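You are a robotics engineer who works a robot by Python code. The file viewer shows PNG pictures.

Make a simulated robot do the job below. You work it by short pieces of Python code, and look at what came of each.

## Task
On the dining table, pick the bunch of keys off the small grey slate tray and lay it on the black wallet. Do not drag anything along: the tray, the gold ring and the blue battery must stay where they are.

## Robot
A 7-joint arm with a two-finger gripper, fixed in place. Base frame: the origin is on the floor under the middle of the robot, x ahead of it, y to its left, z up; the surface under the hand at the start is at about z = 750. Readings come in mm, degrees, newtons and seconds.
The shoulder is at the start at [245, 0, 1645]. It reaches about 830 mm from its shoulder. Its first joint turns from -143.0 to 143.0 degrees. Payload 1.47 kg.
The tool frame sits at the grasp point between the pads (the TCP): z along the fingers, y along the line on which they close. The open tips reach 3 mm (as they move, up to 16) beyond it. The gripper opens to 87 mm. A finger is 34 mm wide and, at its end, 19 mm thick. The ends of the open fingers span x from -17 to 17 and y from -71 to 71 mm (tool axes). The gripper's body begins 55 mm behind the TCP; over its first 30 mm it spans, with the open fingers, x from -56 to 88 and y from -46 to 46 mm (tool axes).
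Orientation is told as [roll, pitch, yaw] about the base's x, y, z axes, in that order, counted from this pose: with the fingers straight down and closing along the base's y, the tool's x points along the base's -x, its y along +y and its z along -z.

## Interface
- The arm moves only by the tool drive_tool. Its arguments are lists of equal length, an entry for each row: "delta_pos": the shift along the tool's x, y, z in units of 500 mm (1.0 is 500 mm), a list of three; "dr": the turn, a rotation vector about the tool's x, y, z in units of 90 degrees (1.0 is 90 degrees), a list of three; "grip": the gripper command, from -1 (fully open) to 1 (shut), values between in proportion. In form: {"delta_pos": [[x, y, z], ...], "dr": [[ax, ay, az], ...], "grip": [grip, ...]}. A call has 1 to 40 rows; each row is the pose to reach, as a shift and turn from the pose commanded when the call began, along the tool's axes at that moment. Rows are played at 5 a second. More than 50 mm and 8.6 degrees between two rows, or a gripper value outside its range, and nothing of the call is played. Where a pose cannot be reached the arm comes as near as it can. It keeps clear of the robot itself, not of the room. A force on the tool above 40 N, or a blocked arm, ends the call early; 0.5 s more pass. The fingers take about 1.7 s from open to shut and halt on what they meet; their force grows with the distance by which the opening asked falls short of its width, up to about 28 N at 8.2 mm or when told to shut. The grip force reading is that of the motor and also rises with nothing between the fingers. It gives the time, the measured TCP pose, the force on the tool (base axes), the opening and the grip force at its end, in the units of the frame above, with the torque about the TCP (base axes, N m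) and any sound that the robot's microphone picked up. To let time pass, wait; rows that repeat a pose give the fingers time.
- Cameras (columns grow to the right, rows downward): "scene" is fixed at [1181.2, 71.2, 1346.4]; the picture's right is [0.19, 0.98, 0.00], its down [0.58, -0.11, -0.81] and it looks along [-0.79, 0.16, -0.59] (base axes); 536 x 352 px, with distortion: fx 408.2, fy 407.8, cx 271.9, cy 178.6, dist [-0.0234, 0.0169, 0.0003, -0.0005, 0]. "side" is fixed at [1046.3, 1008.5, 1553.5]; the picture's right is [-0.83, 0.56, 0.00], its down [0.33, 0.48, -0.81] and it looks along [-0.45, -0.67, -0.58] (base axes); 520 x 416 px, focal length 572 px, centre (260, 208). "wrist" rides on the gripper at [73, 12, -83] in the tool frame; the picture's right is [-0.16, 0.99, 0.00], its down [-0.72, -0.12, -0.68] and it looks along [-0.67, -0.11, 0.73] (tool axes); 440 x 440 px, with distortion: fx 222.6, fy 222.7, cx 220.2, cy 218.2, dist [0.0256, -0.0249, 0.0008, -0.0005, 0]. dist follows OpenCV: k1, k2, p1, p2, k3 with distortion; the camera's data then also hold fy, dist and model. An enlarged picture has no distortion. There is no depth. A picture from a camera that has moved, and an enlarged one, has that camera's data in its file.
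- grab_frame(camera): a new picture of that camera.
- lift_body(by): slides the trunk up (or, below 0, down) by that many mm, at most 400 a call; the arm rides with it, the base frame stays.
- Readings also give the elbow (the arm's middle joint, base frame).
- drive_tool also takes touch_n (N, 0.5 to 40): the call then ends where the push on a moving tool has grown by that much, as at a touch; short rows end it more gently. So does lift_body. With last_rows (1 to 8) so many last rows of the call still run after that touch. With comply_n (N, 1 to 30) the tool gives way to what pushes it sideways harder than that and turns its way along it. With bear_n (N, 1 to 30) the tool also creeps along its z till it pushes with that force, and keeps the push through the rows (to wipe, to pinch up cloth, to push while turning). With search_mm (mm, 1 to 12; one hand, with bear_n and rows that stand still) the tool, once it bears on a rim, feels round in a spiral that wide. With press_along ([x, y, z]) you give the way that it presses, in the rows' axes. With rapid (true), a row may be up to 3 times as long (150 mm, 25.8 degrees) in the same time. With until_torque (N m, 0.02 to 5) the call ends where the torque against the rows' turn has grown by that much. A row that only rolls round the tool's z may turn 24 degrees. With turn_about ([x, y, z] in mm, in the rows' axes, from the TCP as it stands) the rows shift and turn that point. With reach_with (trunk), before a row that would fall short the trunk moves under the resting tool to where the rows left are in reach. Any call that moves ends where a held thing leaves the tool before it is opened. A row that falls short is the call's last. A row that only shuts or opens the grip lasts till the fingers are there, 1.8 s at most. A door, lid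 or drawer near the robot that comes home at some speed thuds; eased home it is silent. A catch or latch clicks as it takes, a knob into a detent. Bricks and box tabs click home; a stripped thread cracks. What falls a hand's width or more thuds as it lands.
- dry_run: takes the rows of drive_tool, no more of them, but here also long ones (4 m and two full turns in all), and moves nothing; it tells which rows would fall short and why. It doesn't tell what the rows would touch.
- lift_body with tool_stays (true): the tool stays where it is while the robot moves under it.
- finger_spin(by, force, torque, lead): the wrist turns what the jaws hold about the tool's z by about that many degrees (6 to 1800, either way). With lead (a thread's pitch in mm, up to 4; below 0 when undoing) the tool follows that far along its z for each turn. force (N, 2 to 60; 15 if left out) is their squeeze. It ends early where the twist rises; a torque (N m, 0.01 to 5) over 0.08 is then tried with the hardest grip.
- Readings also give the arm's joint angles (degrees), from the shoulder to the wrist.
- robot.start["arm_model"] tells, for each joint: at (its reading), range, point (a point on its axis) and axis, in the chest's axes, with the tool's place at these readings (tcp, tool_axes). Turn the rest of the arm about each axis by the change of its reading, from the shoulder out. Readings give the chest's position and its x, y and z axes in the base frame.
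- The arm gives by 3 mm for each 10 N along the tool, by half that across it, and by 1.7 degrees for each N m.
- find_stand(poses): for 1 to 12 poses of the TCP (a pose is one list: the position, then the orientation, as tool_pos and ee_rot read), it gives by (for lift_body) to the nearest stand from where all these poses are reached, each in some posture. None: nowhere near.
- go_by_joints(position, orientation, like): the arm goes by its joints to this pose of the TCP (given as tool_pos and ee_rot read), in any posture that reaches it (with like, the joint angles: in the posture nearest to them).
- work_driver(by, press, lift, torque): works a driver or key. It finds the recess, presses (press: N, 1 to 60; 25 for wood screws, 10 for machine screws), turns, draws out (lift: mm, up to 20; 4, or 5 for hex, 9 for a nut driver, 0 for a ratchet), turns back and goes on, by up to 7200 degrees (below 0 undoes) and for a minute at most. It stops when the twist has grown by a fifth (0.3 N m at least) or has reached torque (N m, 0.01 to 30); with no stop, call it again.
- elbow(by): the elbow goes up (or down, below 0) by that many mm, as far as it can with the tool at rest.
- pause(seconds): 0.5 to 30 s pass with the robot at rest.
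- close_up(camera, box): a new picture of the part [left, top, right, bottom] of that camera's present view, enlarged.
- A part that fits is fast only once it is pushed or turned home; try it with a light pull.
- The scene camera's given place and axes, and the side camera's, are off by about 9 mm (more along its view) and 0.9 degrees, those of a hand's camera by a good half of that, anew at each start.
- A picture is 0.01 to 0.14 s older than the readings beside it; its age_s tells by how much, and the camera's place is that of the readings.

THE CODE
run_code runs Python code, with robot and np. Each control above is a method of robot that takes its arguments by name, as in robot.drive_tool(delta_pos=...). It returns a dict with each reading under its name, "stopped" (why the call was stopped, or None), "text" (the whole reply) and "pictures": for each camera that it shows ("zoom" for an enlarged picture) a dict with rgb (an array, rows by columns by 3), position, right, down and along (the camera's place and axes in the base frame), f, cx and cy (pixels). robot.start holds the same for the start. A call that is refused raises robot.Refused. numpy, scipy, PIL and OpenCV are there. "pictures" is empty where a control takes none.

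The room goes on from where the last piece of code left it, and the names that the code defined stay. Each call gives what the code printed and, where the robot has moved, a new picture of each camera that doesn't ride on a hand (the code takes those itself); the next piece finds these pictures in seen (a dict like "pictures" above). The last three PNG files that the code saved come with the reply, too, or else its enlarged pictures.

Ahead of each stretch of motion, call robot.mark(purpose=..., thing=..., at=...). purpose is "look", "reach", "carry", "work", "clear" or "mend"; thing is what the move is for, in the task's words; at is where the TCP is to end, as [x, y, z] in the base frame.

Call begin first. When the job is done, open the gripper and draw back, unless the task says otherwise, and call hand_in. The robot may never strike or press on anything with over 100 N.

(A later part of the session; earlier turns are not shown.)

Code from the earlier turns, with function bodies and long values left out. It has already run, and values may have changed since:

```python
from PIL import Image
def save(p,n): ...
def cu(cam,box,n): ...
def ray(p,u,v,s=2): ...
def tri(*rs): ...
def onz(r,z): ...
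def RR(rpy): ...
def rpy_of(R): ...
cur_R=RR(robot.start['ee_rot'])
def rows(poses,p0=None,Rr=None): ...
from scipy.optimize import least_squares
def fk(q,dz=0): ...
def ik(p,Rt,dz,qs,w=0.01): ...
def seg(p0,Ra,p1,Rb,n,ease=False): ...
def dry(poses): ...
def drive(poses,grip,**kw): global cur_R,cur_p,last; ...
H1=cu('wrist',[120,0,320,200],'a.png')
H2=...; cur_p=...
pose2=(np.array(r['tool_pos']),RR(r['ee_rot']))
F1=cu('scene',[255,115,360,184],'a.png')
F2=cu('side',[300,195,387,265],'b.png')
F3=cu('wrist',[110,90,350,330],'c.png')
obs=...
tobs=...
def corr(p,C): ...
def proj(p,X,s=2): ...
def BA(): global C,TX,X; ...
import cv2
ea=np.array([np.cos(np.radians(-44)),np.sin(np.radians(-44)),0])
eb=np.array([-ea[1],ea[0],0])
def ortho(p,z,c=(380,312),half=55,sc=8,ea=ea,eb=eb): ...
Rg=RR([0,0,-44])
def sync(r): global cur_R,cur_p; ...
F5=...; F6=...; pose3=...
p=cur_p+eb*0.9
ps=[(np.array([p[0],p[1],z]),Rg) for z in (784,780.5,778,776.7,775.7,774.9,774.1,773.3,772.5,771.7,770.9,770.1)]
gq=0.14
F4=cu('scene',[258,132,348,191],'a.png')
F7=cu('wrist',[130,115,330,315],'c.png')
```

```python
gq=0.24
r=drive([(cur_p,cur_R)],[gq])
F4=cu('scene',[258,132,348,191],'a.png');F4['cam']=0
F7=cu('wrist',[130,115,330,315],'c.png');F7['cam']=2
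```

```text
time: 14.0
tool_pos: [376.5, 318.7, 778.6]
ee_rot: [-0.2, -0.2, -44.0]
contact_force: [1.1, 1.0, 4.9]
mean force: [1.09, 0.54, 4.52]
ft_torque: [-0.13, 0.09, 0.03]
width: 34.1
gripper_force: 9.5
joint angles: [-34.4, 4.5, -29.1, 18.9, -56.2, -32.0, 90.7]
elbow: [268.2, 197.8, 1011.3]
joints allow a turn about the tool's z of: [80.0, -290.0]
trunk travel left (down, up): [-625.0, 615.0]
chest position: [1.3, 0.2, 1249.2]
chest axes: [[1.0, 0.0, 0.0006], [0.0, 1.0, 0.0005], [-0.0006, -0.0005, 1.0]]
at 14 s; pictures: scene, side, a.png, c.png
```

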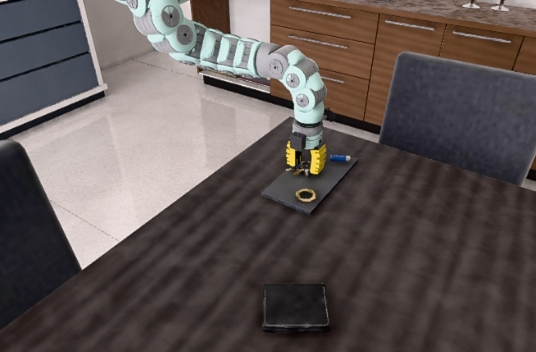

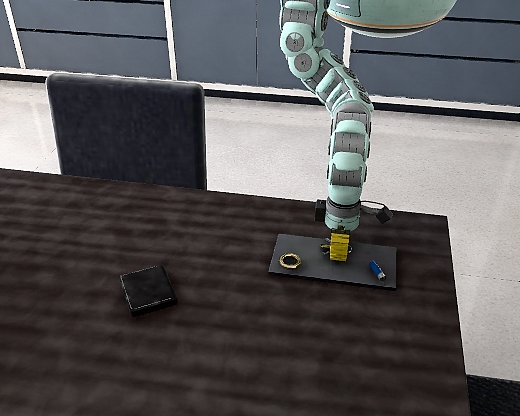

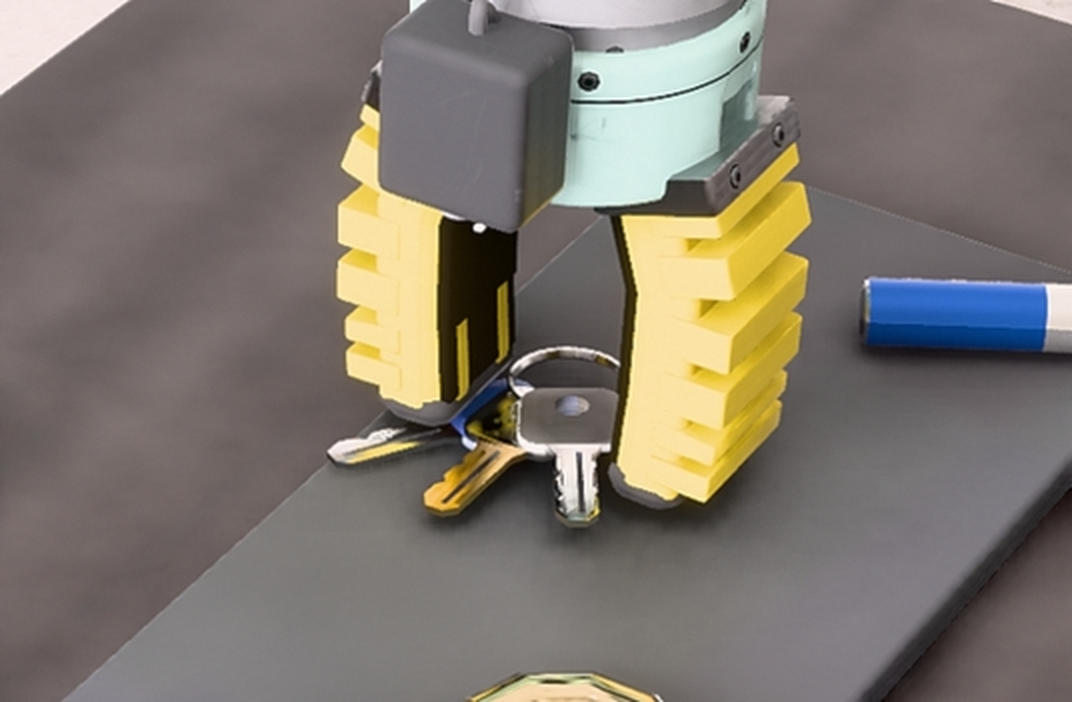

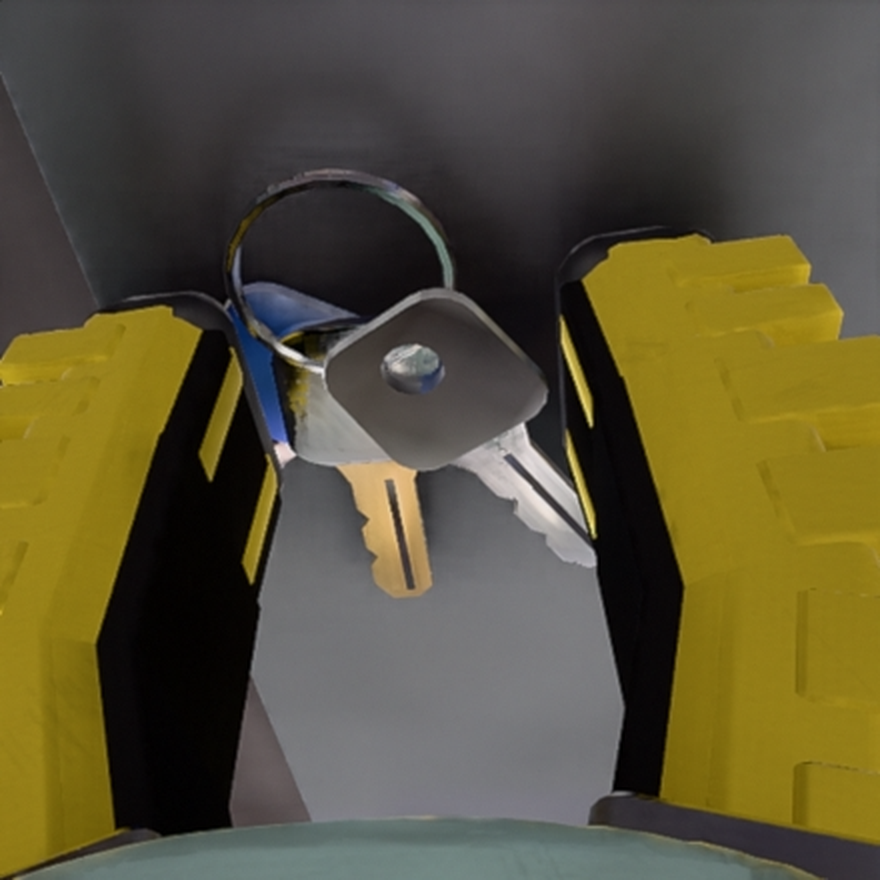

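```python
pose4=(np.array(r['tool_pos']),RR(r['ee_rot']))
def prof(p,po,x,sc=12):
    ys=np.arange(-42*sc,42*sc)/sc;zs=np.arange(-15*sc,25*sc)/sc
    Y,Z=np.meshgrid(ys,zs);P=np.stack([np.full_like(Y,x),Y,Z],-1)@po[1].T+po[0]
    uv,_=proj(corr(p,C),P,1);im=cv2.remap(p['rgb'],uv[...,0].astype('f4'),uv[...,1].astype('f4'),cv2.INTER_CUBIC)
    im=(255*(im/255.)**.65).astype('u1')
    for t in range(-40,41,10):
        k=int((t+42)*sc);cv2.line(im,(k,0),(k,999),(0,200,0),1);cv2.putText(im,str(t),(k+2,12),0,.4,(255,0,0))
    for t in range(-10,25,5):
        k=int((t+15)*sc);cv2.line(im,(0,k),(1999,k),(0,200,0),1);cv2.putText(im,str(t),(2,k-2),0,.4,(255,0,0))
    return im
Image.fromarray(np.vstack([prof(F7,pose4,13),prof(F4,pose4,-13)])).save('a.png')
Image.fromarray(np.vstack([prof(F3,pose2,13),prof(F1,pose2,-13)])).save('b.png')
# key ring: fit a level circle to points on it
rp=[(H2,325,300),(H2,345,243),(H2,420,213),(H2,490,238),(H2,517,290),(H2,345,357),(H1,362,160),(H1,412,99),(H1,464,150),(H1,380,112),(H1,380,210),(F2,560,603),(F2,612,650),(F2,570,692),(F2,595,620),(F1,475,500),(F1,520,478),(F1,575,508),(F1,552,484)]
def f(x):
    out=[]
    for p,u,v in rp:
        o,d=ray(corr(p,C),u,v);P=o+d*(x[2]-o[2])/d[2];out.append(np.hypot(*(P[:2]-x[:2]))-x[3])
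    return out
s=least_squares(f,[366,326,765,12]);print(s.x,s.fun)
F5=cu('side',[305,215,375,271],'c.png');F5['cam']=1
```

```text
[366.1 325.7 765.7  12.5] [-0.2  0.1 -0.4 -0.1  0.1  0.1  0.1  0.  -0.2  0.3 -0.3  0.6 -0.2  0.4  0.2 -0.3 -0.2  0.2 -0.2]
at 14 s; pictures: a.png, b.png, c.png
```

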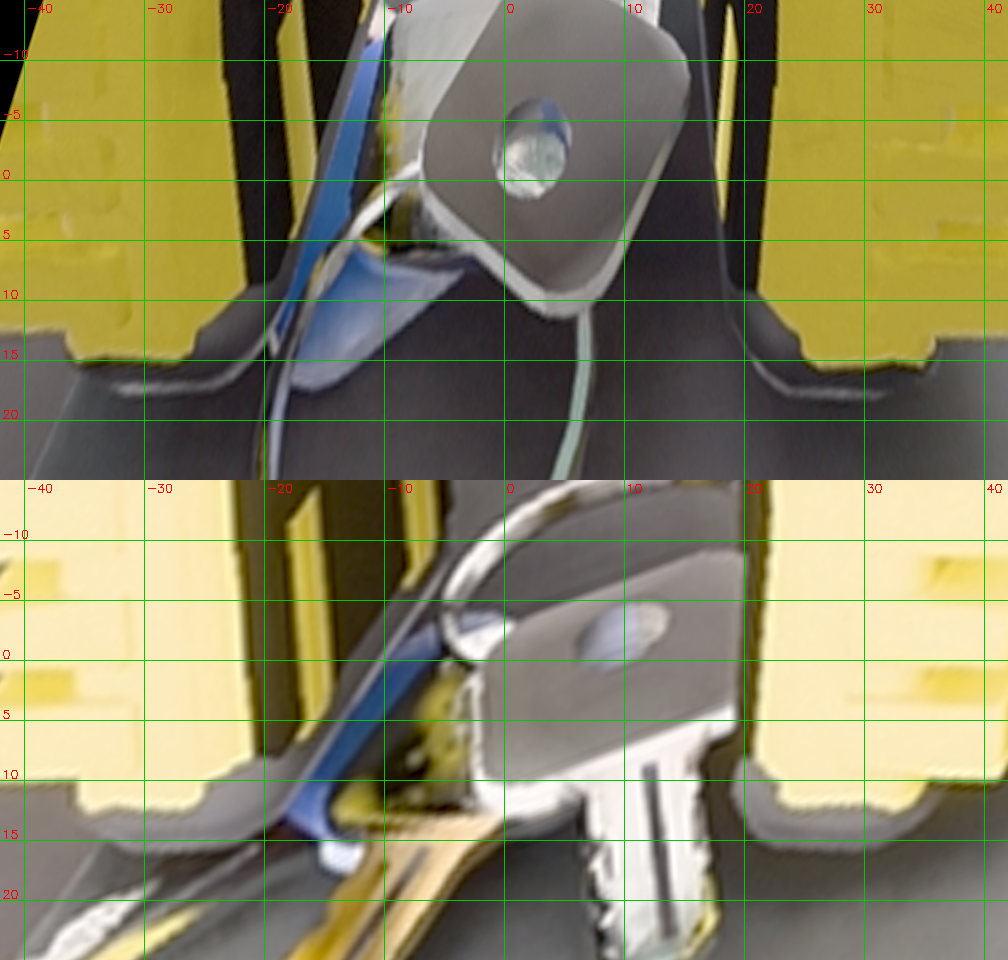

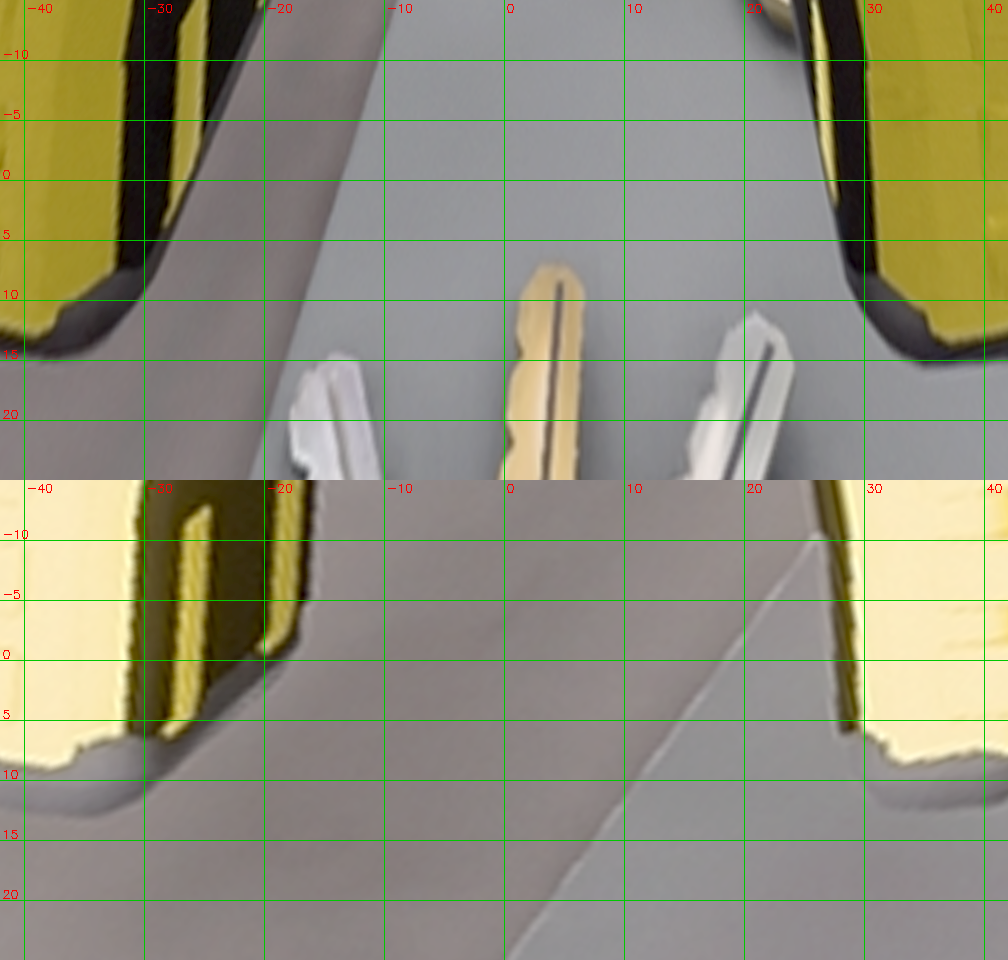

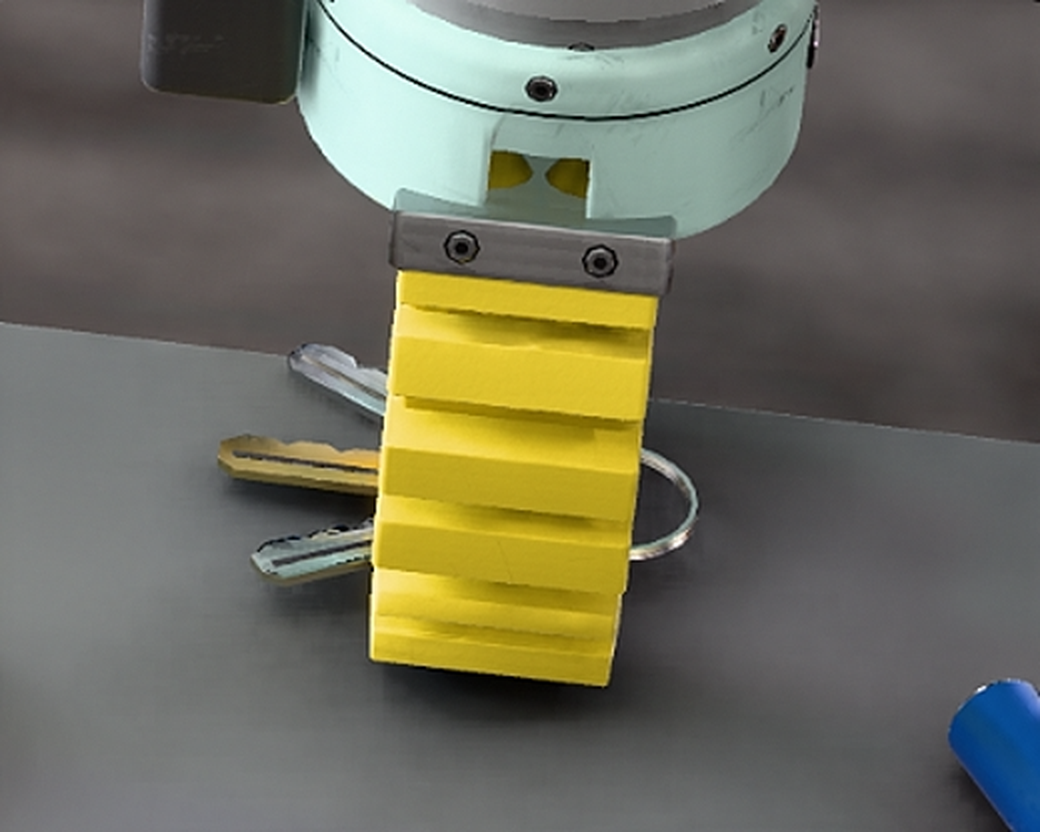

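```python
O=np.array([380,312,0.])
for k,uv in (('hole',(413,368)),('gg2',(391,480)),('gg',(412,589)),('gs2',(507,456))):
    P=onz(ray(corr(F7,C),*uv),X[k][2]);print(k,P,P-X[k],round((P-O)@ea,1),round((P-O)@eb,1))
for k,uv in (('hole',(572,405)),('gg',(440,500))):
    P=onz(ray(corr(F4,C),*uv),X[k][2]);print(k,P,P-X[k])
Image.fromarray(ortho(F7,765.8)).save('a.png')
Rg2=RR([0,0,46])
G2p=O+ea*2+eb*(-1)
ps=[(cur_p+[0,0,6],cur_R),(cur_p+[0,0,18],cur_R)]+seg(cur_p+[0,0,18],cur_R,[G2p[0],G2p[1],790],Rg2,12)+[(np.array([G2p[0],G2p[1],768]),Rg2)]
print(dry(ps))
```

```text
hole [375.4 321.3 768.1] [-3.4 -1.8  0. ] -9.8 3.5
gg2 [386.3 302.6 765.5] [-3.6 -2.4 -0. ] 11.1 -2.4
gg [402.6 286.4 766.2] [-3.7 -3.4  0. ] 34.0 -2.7
gs2 [394.  317.3 768.1] [-3.  -3.3  0. ] 6.4 13.5
hole [374.8 322.3 768.1] [-4.  -0.8  0. ]
gg [400.1 287.6 766.2] [-6.2 -2.2  0. ]
every row is in reach
at 14 s; pictures: scene, side, a.png
```

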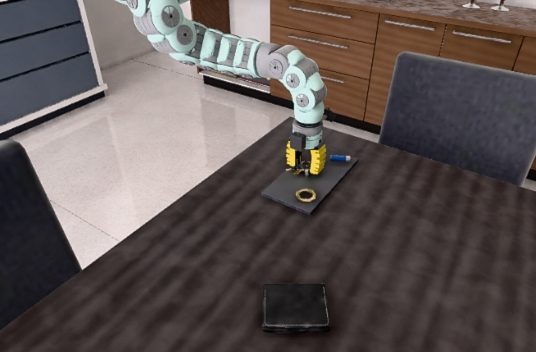

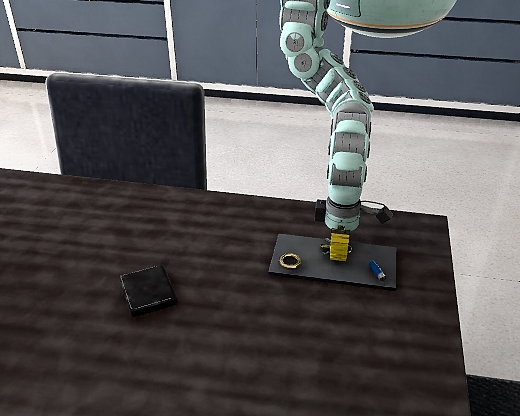

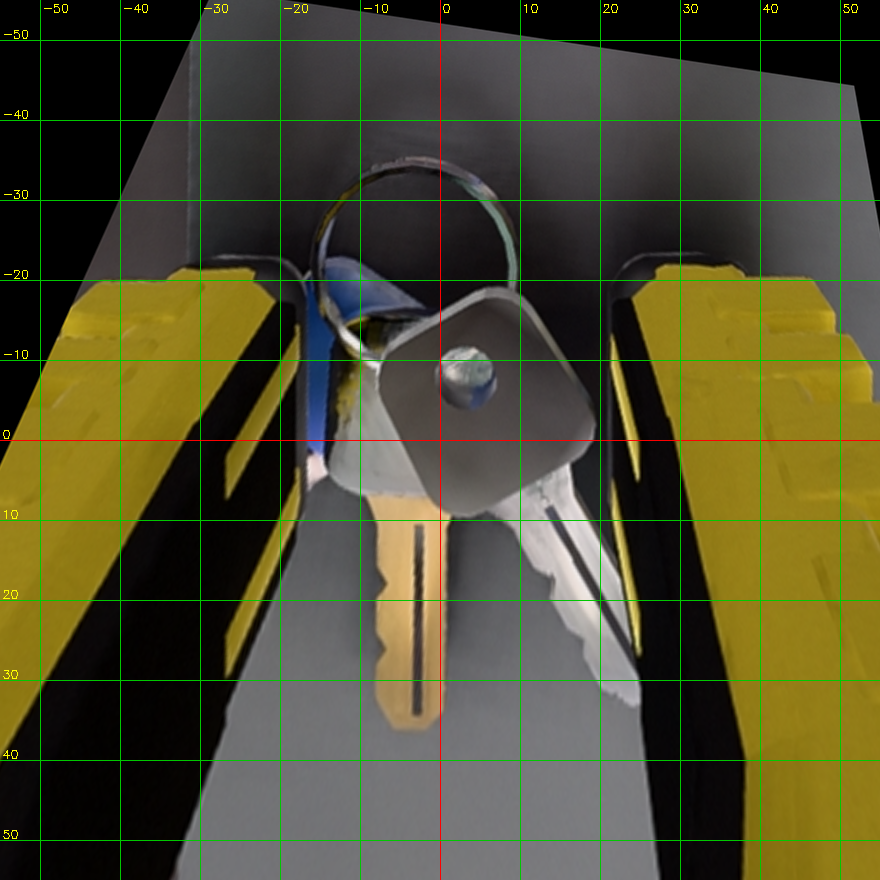

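```python
G2p=O+ea*0.8+eb*(-2.0);G2p[2]=773
robot.mark(purpose='mend',thing='bunch of keys',at=G2p.tolist())
up=cur_p+[0,0,20]
ps=[(cur_p+[0,0,5],cur_R),(cur_p+[0,0,13],cur_R),(up,cur_R)]+seg(up,cur_R,[G2p[0],G2p[1],787],Rg2,12)
g=[gq,gq,gq-.08]+list(np.linspace(0.0,-.55,6))+[-.55]*6
r=drive(ps,g)
pose5=(np.array(r['tool_pos']),RR(r['ee_rot']))
F8=cu('scene',[258,132,348,191],'a.png');F8['cam']=0
F9=cu('side',[295,210,382,280],'b.png');F9['cam']=1
F10=cu('wrist',[110,85,340,315],'c.png');F10['cam']=2
```

```text
time: 17.5
tool_pos: [379.8, 311.5, 787.2]
ee_rot: [-0.3, -0.3, 46.1]
contact_force: [0.8, -0.9, 0.5]
ft_torque: [0.02, 0.0, 0.01]
width: 68.6
gripper_force: 2.9
joint angles: [-44.1, 4.9, -24.5, 22.1, -48.9, -34.5, -0.8]
elbow: [264.5, 195.0, 1003.7]
joints allow a turn about the tool's z of: [170.0, -210.0]
trunk travel left (down, up): [-625.0, 615.0]
chest position: [0.9, -0.1, 1249.2]
chest axes: [[1.0, 0.0, 0.0], [0.0, 1.0, -0.0001], [0.0, 0.0001, 1.0]]
at 17 s; pictures: scene, side, a.png, b.png, c.png
```

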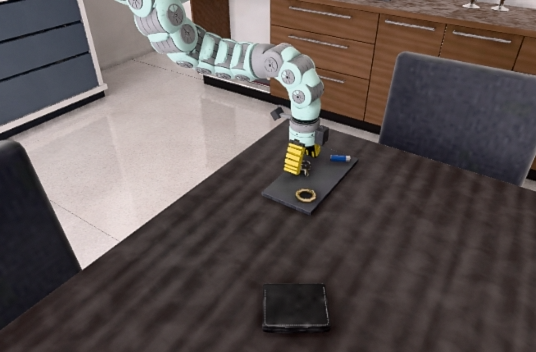

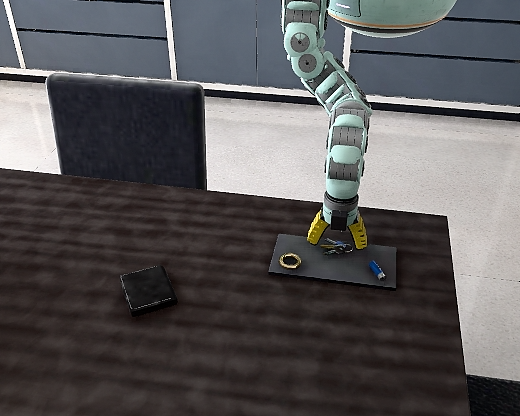

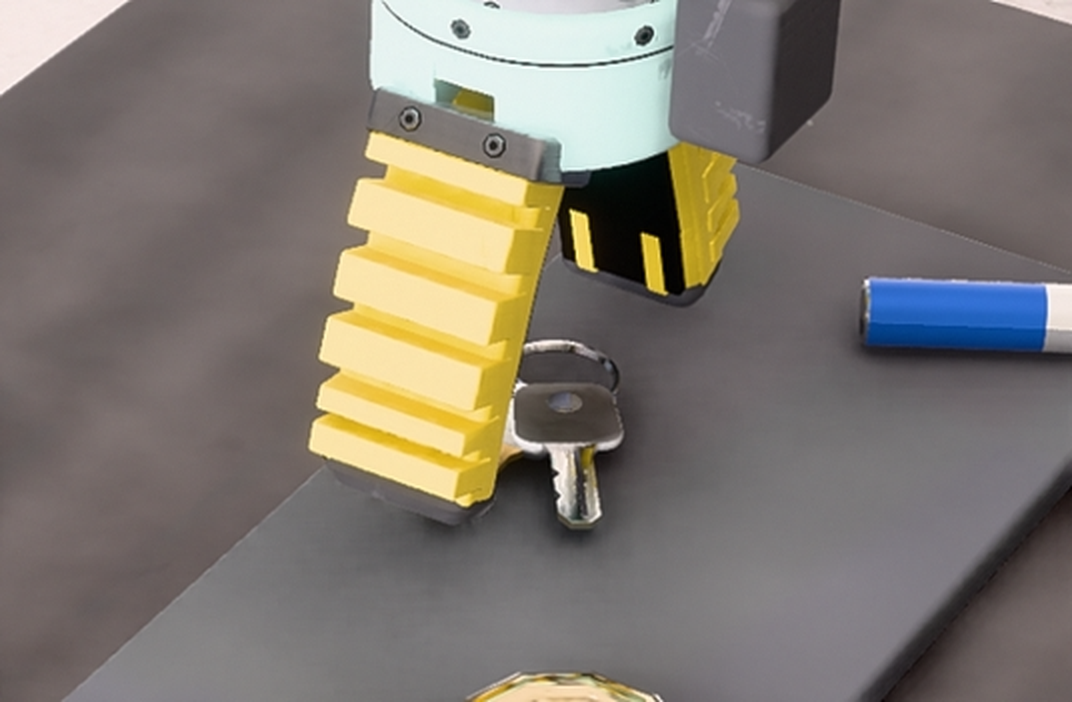

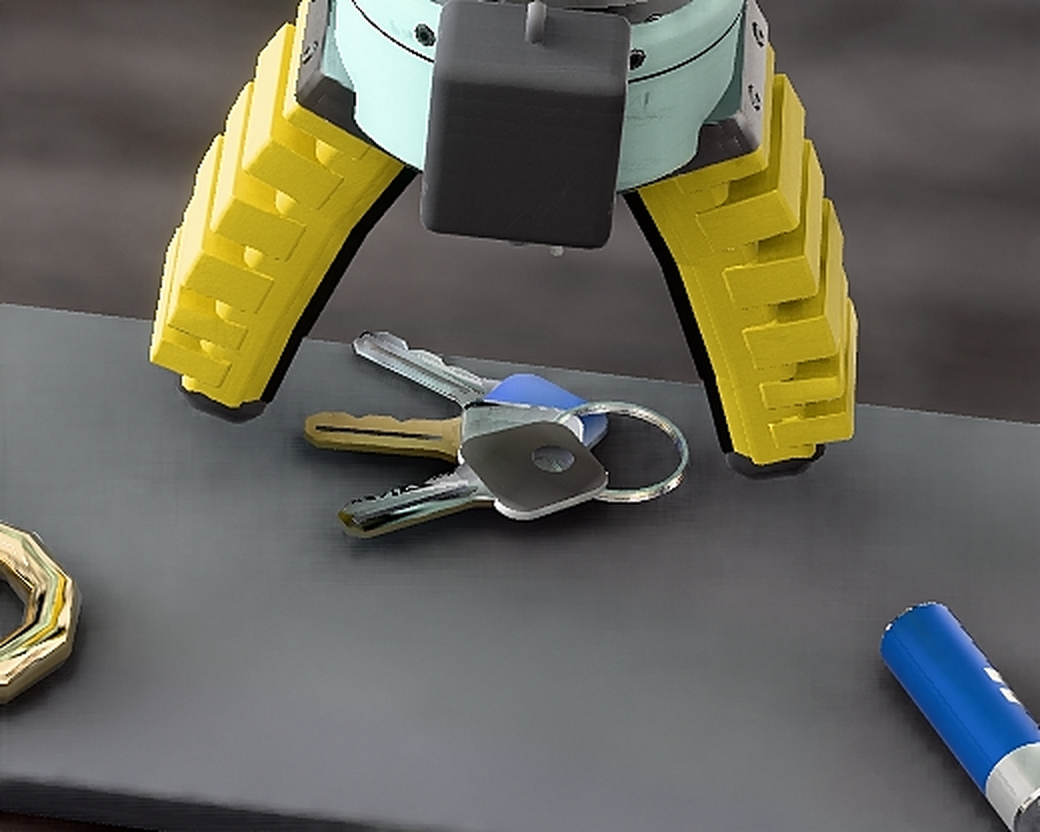

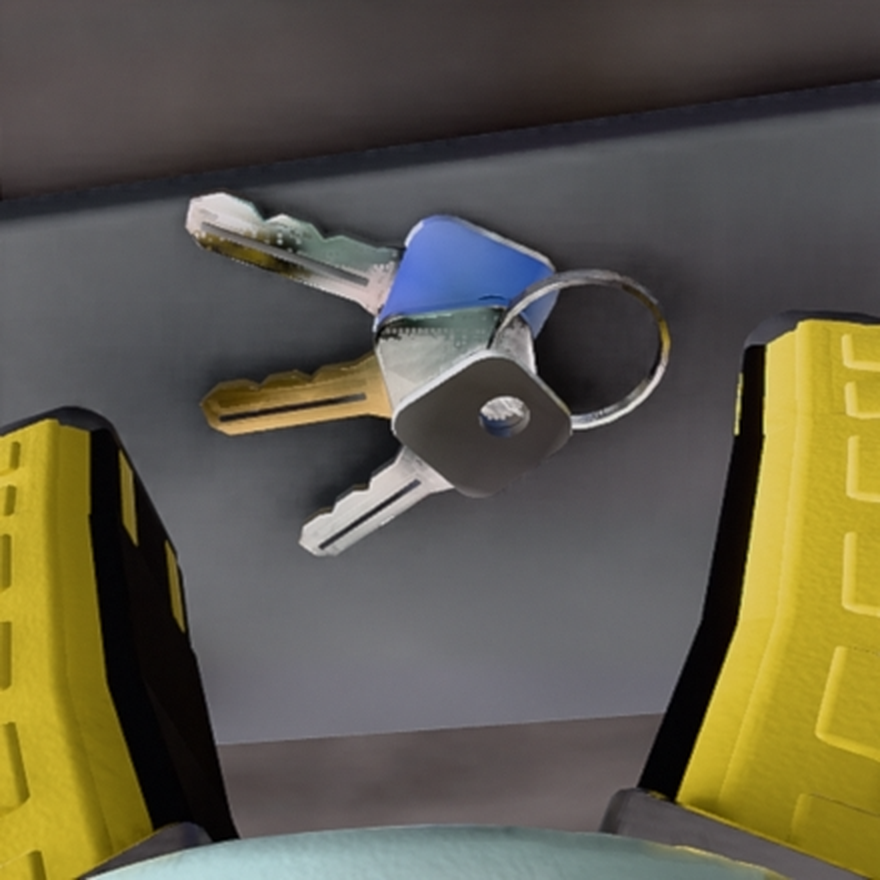

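```python
obs['hole5']=[(F8,565,401),(F9,552,459),(F10,504,416)]
obs['gg5']=[(F9,318,430),(F10,219,418)]
obs['gg25']=[(F9,443,437),(F10,365,396)]
obs['gs25']=[(F8,573,451),(F10,419,482)]
tobs['screw'][1].extend([(F8,pose5,1,-1,409,118),(F8,pose5,-1,-1,493,145),(F9,pose5,-1,1,755,97),(F9,pose5,1,1,759,33),(F9,pose5,-1,-1,308,52)])
tobs['su5']=([9,36,-12],[(F8,pose5,1,1,578,212),(F8,pose5,-1,1,651,235),(F10,pose5,1,-1,130,536),(F10,pose5,-1,-1,180,622)])
tobs['sl5']=([9,40,5],[(F8,pose5,1,1,587,270),(F8,pose5,-1,1,657,293),(F10,pose5,1,-1,126,460),(F10,pose5,-1,-1,171,550),(F10,pose5,1,1,741,380)])
BA()
for nm,uv,z in (('gold tip',(201,406),X['gg5'][2]),('gold tip',(212,431),X['gg5'][2]),('ring',(670,340),X['gg5'][2]),('silver tip',(300,540),X['hole5'][2]),('blue tip',(186,225),X['gb'][2])):
    P=onz(ray(corr(F10,C),*uv),z);print(nm,P,pose5[1].T@(P-pose5[0]))
```

```text
rms 0.9815828605297133 4.8259966759533235
[[-1.9 -1.8  2.4 -0.3  0.5 -0. ]
 [14.9 -6.   5.8 -0.2 -0.7  0.2]
 [-3.4 -2.8 -0.3 -0.5  0.6 -0.3]]
c1 [450.2 196.3 761.1]
c2 [540.3 288.1 761.4]
c3 [357.5 468.8 761.1]
c4 [268.7 378.2 761.2]
gb [381.7 274.1 763.2]
gg [406.9 289.6 766. ]
gg2 [390.4 304.9 765.4]
gs [419.7 315.7 768.5]
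gs2 [397.5 320.5 768. ]
hole [379.4 323.  768. ]
gring [487.  291.2 767.5]
w1 [725.4 152.9 770.2]
w2 [744.2 253.  770.3]
w3 [797.6 140.2 770.3]
w4 [816.8 237.  770.4]
hole5 [374.2 320.4 767.7]
gg5 [402.  287.3 764.9]
gg25 [384.9 302.2 765.3]
gs25 [392.1 317.7 768. ]
screw [  9.2  38.7 -69.2]
su [  8.5  27.3 -10.2]
sl [ 8.7 28.8  6.6]
k1 [ 15.8  25.  -37.5]
k2 [ 14.8  29.6 -12.4]
k3 [13.9 31.1  5.5]
su3 [  8.6  25.4 -10. ]
sl3 [ 8.5 25.9  7. ]
su5 [ 8.5 36.9 -8.9]
sl5 [ 8.8 41.1  6.4]
gold tip [402.2 283.5 764.9] [  4.8 -35.4  22.5]
gold tip [405.4 287.1 764.9] [ -0.1 -35.2  22.5]
ring [351.2 330.6 764.9] [ 6.2 34.  22.1]
silver tip [415.  309.4 767.7] [-22.8 -26.7  19.8]
blue tip [378.5 268.7 763.2] [ 31.9 -28.6  24. ]
at 17 s; pictures: none, as the robot has not moved
```

```python
p=cur_p+cur_R@np.array([2.8,-0.7,0])
Rg2=RR([0.3,0.3,46])
ps=[(np.array([p[0],p[1],z]),Rg2) for z in (784,781,778,776,774.8,773.9,773.1,772.3,771.5,770.7,769.9,769.1,768.3)]
r=drive(ps,-0.45,touch_n=2.0)
F9=cu('side',[295,210,382,280],'b.png');F9['cam']=1
F11=cu('wrist',[110,95,340,325],'c.png');F11['cam']=2
```

```text
time: 19.7
tool_pos: [377.3, 309.1, 773.4]
ee_rot: [0.2, 0.1, 46.0]
contact_force: [-0.1, 0.4, -0.1]
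ft_torque: [-0.02, 0.0, -0.01]
width: 64.0
gripper_force: 3.5
joint angles: [-42.3, 4.5, -24.2, 21.3, -47.4, -33.5, -0.1]
elbow: [262.8, 189.5, 997.7]
joints allow a turn about the tool's z of: [170.0, -210.0]
trunk travel left (down, up): [-625.0, 615.0]
chest position: [0.9, -0.1, 1249.2]
chest axes: [[1.0, 0.0, 0.0], [0.0, 1.0, 0.0], [0.0, 0.0, 1.0]]
stopped in row 9: the force on the tool changed by as much as was asked; the commanded pose now lies on the row's line, as far along as the tool got
at 20 s; pictures: scene, side, b.png, c.png
```

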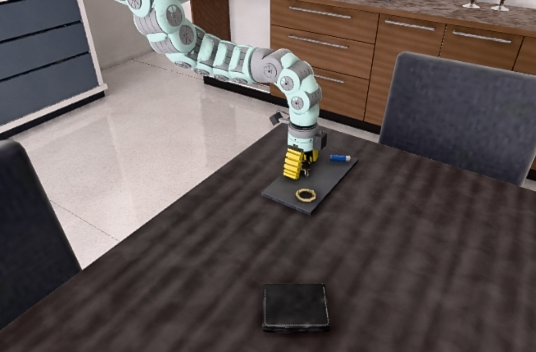

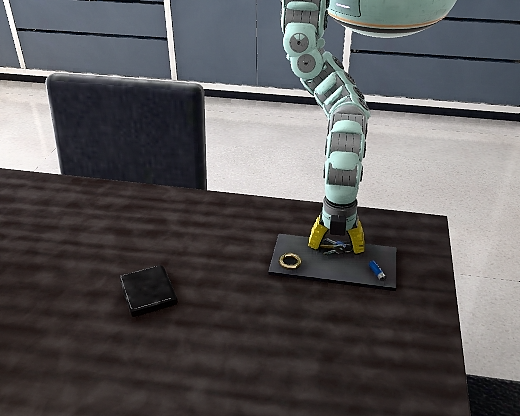

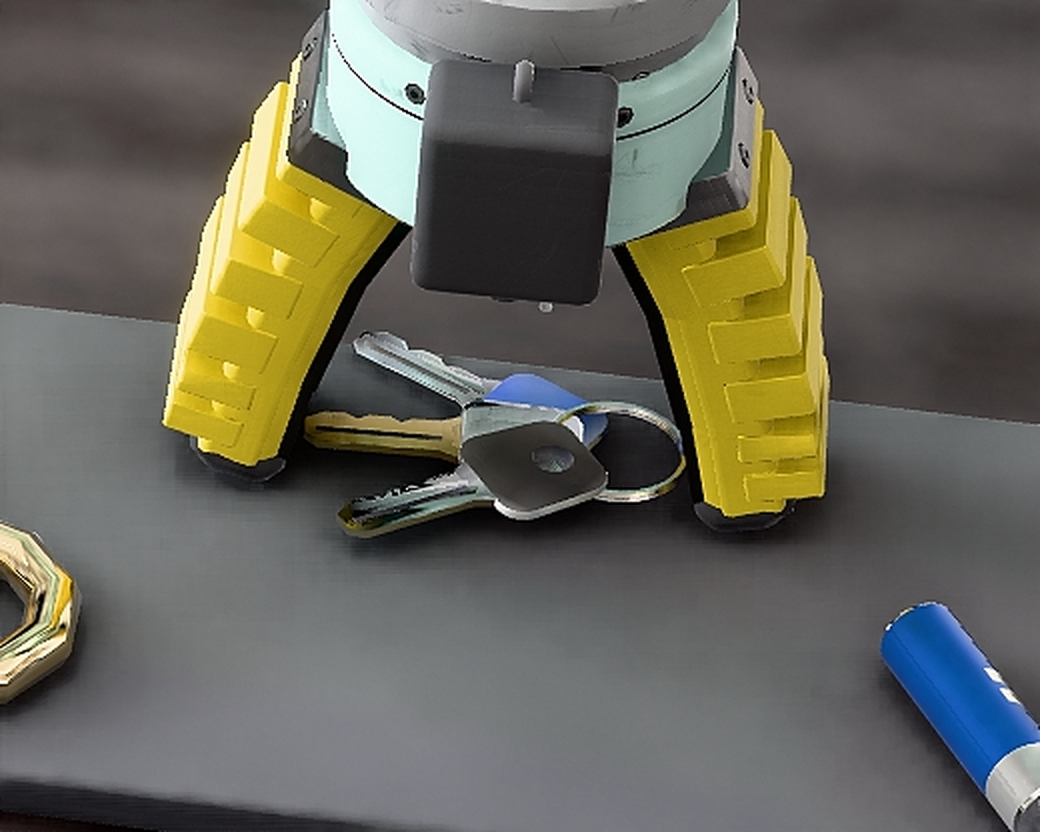

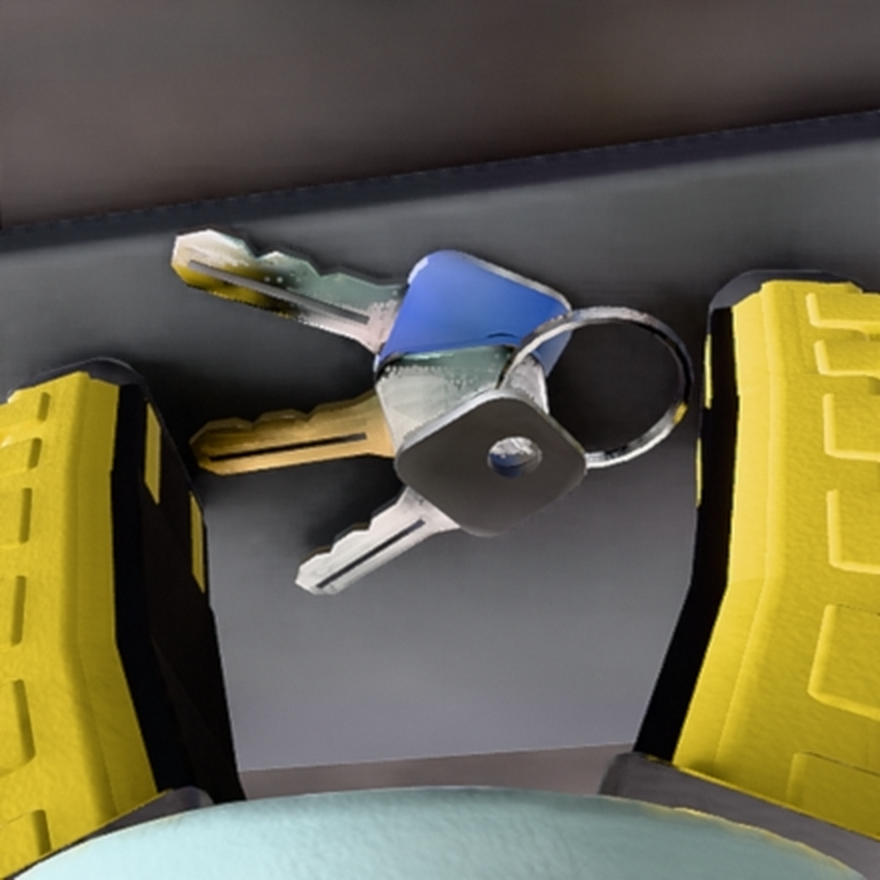

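```python
gq=-0.29
r=drive([(cur_p+[0,0,-.4],cur_R)]*4,gq)
F9=cu('side',[295,210,382,280],'b.png');F9['cam']=1
F11=cu('wrist',[110,95,340,325],'c.png');F11['cam']=2
```

```text
time: 21.3
tool_pos: [378.4, 308.5, 774.6]
ee_rot: [0.0, 0.0, 46.0]
contact_force: [1.0, -1.4, 4.9]
mean force: [0.01, -1.9, 5.24]
ft_torque: [-0.04, -0.07, -0.02]
width: 58.5
gripper_force: 6.5
joint angles: [-42.5, 4.5, -24.2, 21.4, -47.6, -33.5, -0.1]
elbow: [263.0, 192.0, 998.2]
joints allow a turn about the tool's z of: [170.0, -210.0]
trunk travel left (down, up): [-625.0, 615.0]
chest position: [1.2, -0.2, 1249.2]
chest axes: [[1.0, 0.0, 0.0005], [0.0, 1.0, -0.0001], [-0.0005, 0.0001, 1.0]]
at 21 s; pictures: scene, side, b.png, c.png
```

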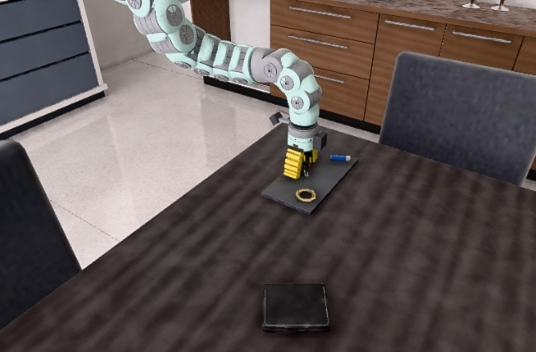

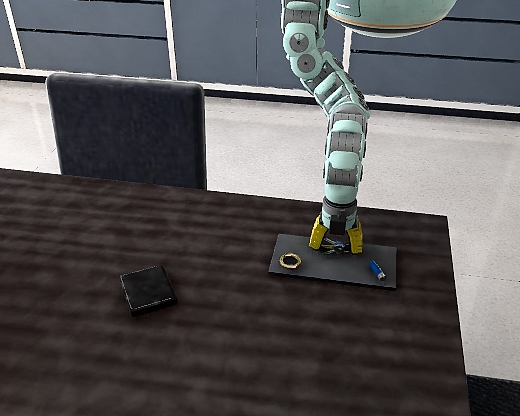

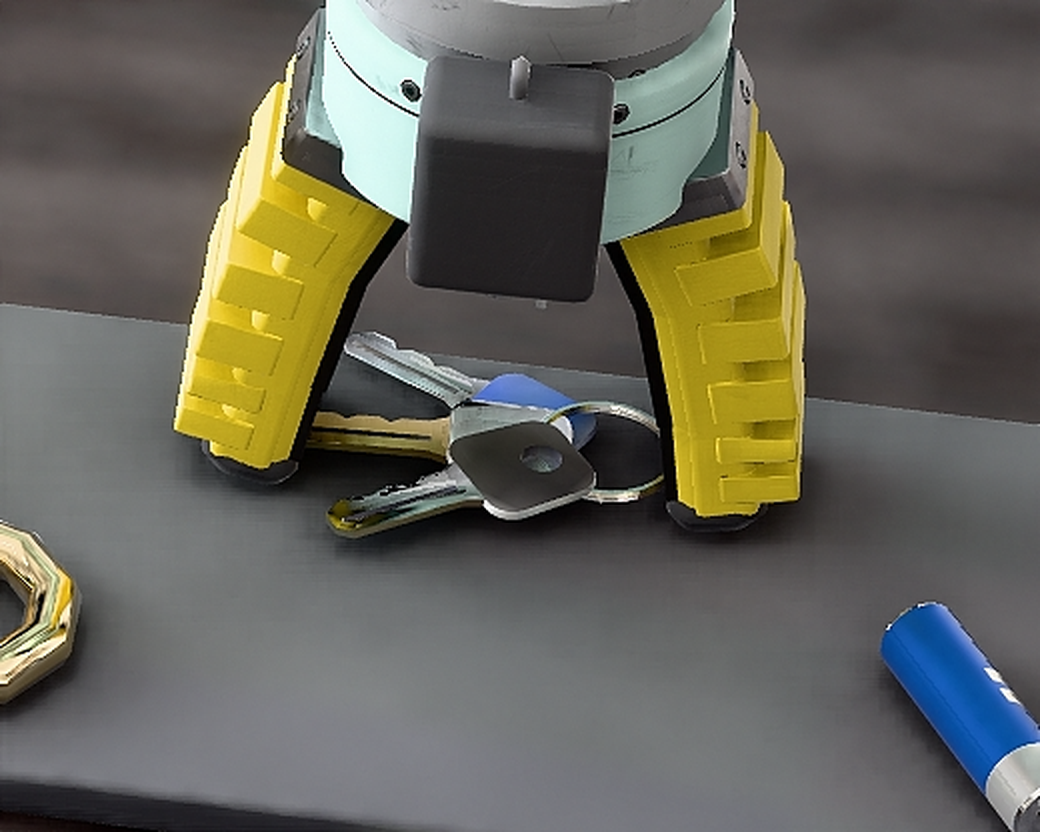

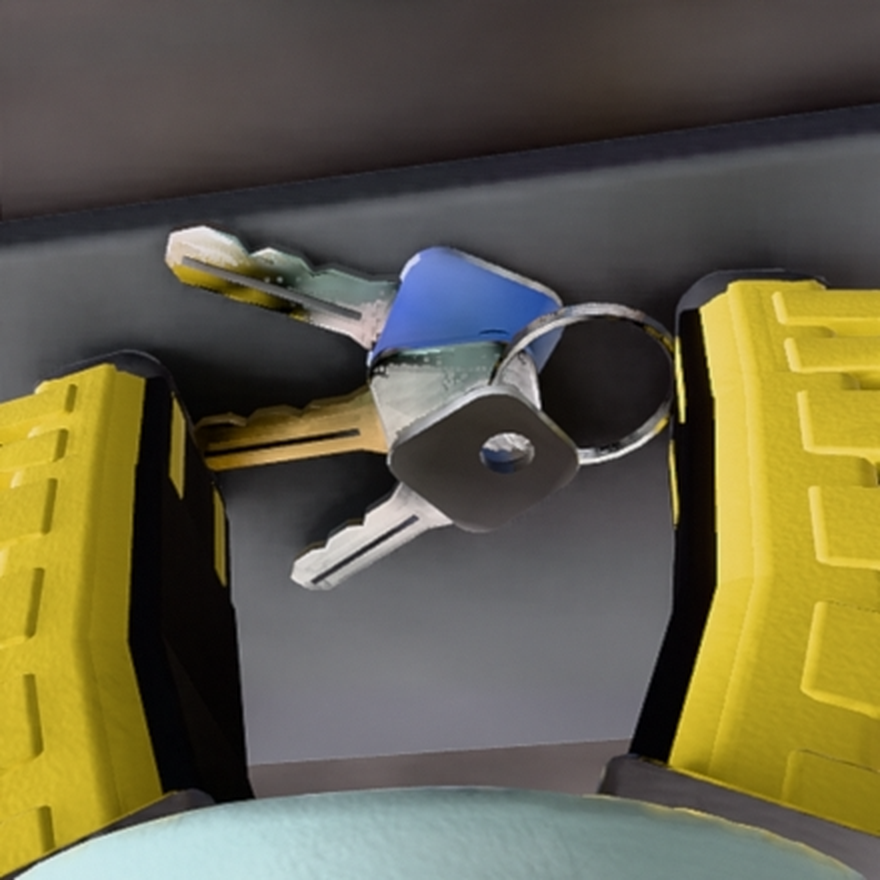

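```python
gq=-0.218
r=drive([(cur_p,cur_R)]*2,gq)
F9=cu('side',[295,210,382,280],'b.png');F9['cam']=1
F11=cu('wrist',[110,95,340,325],'c.png');F11['cam']=2
```

```text
time: 22.3
tool_pos: [378.3, 308.1, 775.1]
ee_rot: [0.0, 0.1, 45.8]
contact_force: [-0.6, -2.6, 6.6]
mean force: [0.39, -2.09, 5.86]
ft_torque: [-0.12, -0.14, -0.07]
width: 55.6
gripper_force: 9.7
joint angles: [-42.3, 4.6, -24.2, 21.3, -47.5, -33.6, 0.0]
elbow: [263.0, 192.0, 998.2]
joints allow a turn about the tool's z of: [170.0, -210.0]
trunk travel left (down, up): [-625.0, 615.0]
chest position: [1.3, -0.1, 1249.2]
chest axes: [[1.0, 0.0, 0.0006], [0.0, 1.0, 0.0], [-0.0006, 0.0, 1.0]]
at 22 s; pictures: scene, side, b.png, c.png
```

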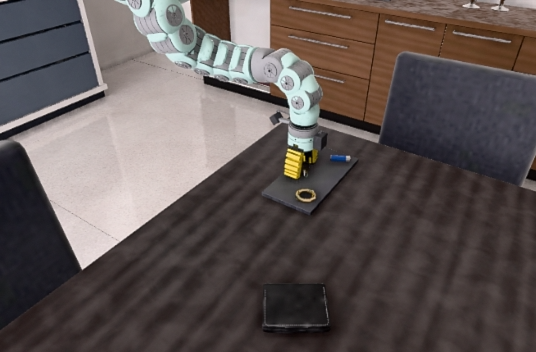

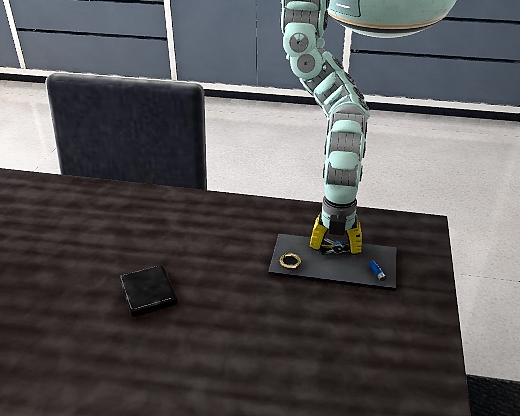

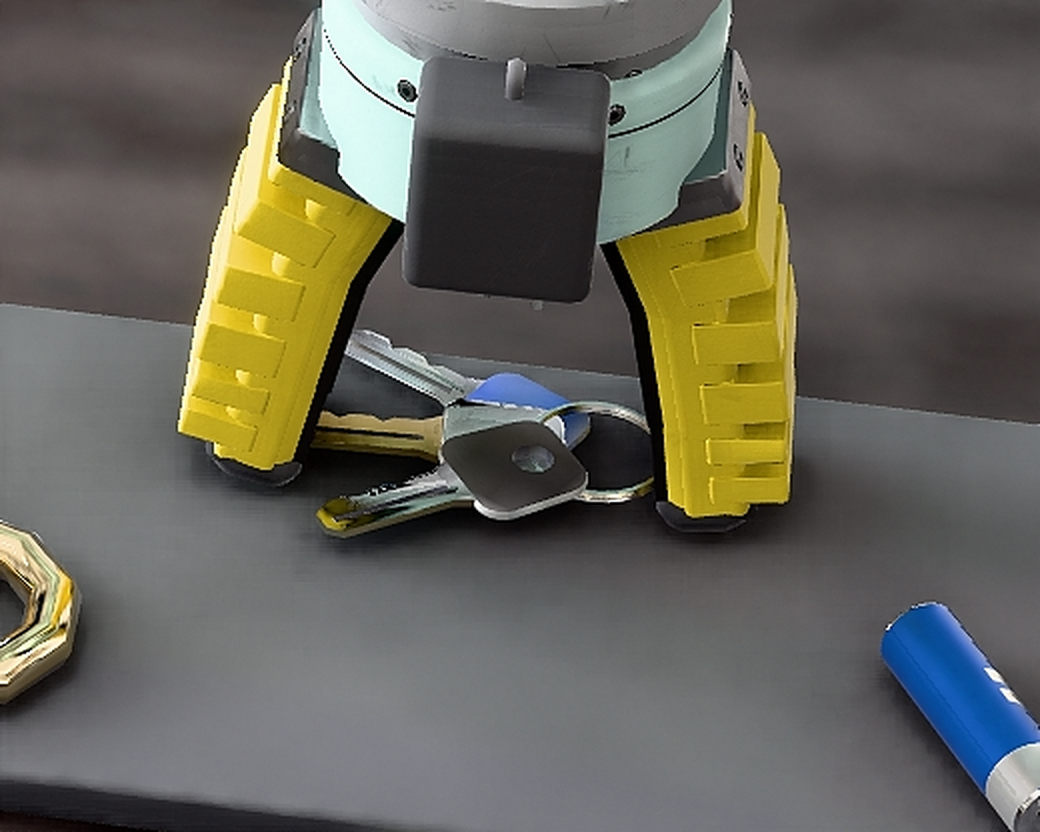

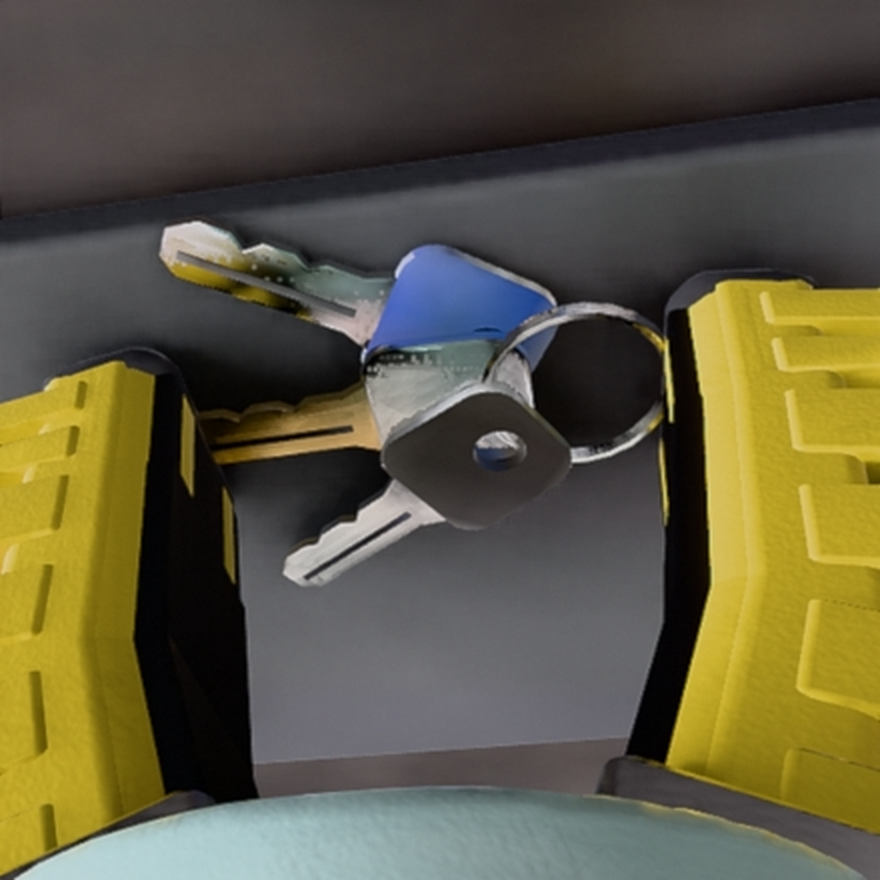

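```python
robot.mark(purpose='carry',thing='bunch of keys',at=[762,195,787])
r=drive([(cur_p+[0,0,z],cur_R) for z in (1.5,4,8,14,22)],gq)
F9=cu('side',[295,205,382,275],'b.png');F9['cam']=1
F12=cu('wrist',[110,95,340,325],'c.png');F12['cam']=2
```

```text
time: 23.5
tool_pos: [378.0, 308.6, 787.6]
ee_rot: [0.4, 0.2, 45.9]
contact_force: [-0.1, 0.3, 0.0]
ft_torque: [-0.02, -0.02, 0.0]
width: 53.6
gripper_force: 3.5
joint angles: [-44.3, 4.7, -24.5, 22.5, -48.6, -34.8, -1.6]
elbow: [260.9, 193.0, 1001.7]
joints allow a turn about the tool's z of: [170.0, -210.0]
trunk travel left (down, up): [-625.0, 615.0]
chest position: [0.9, 0.0, 1249.2]
chest axes: [[1.0, 0.0, 0.0001], [0.0, 1.0, 0.0001], [-0.0001, -0.0001, 1.0]]
stopped in row 5: the held thing left the tool; the commanded pose is now the measured one
at 23 s; pictures: scene, side, b.png, c.png
```

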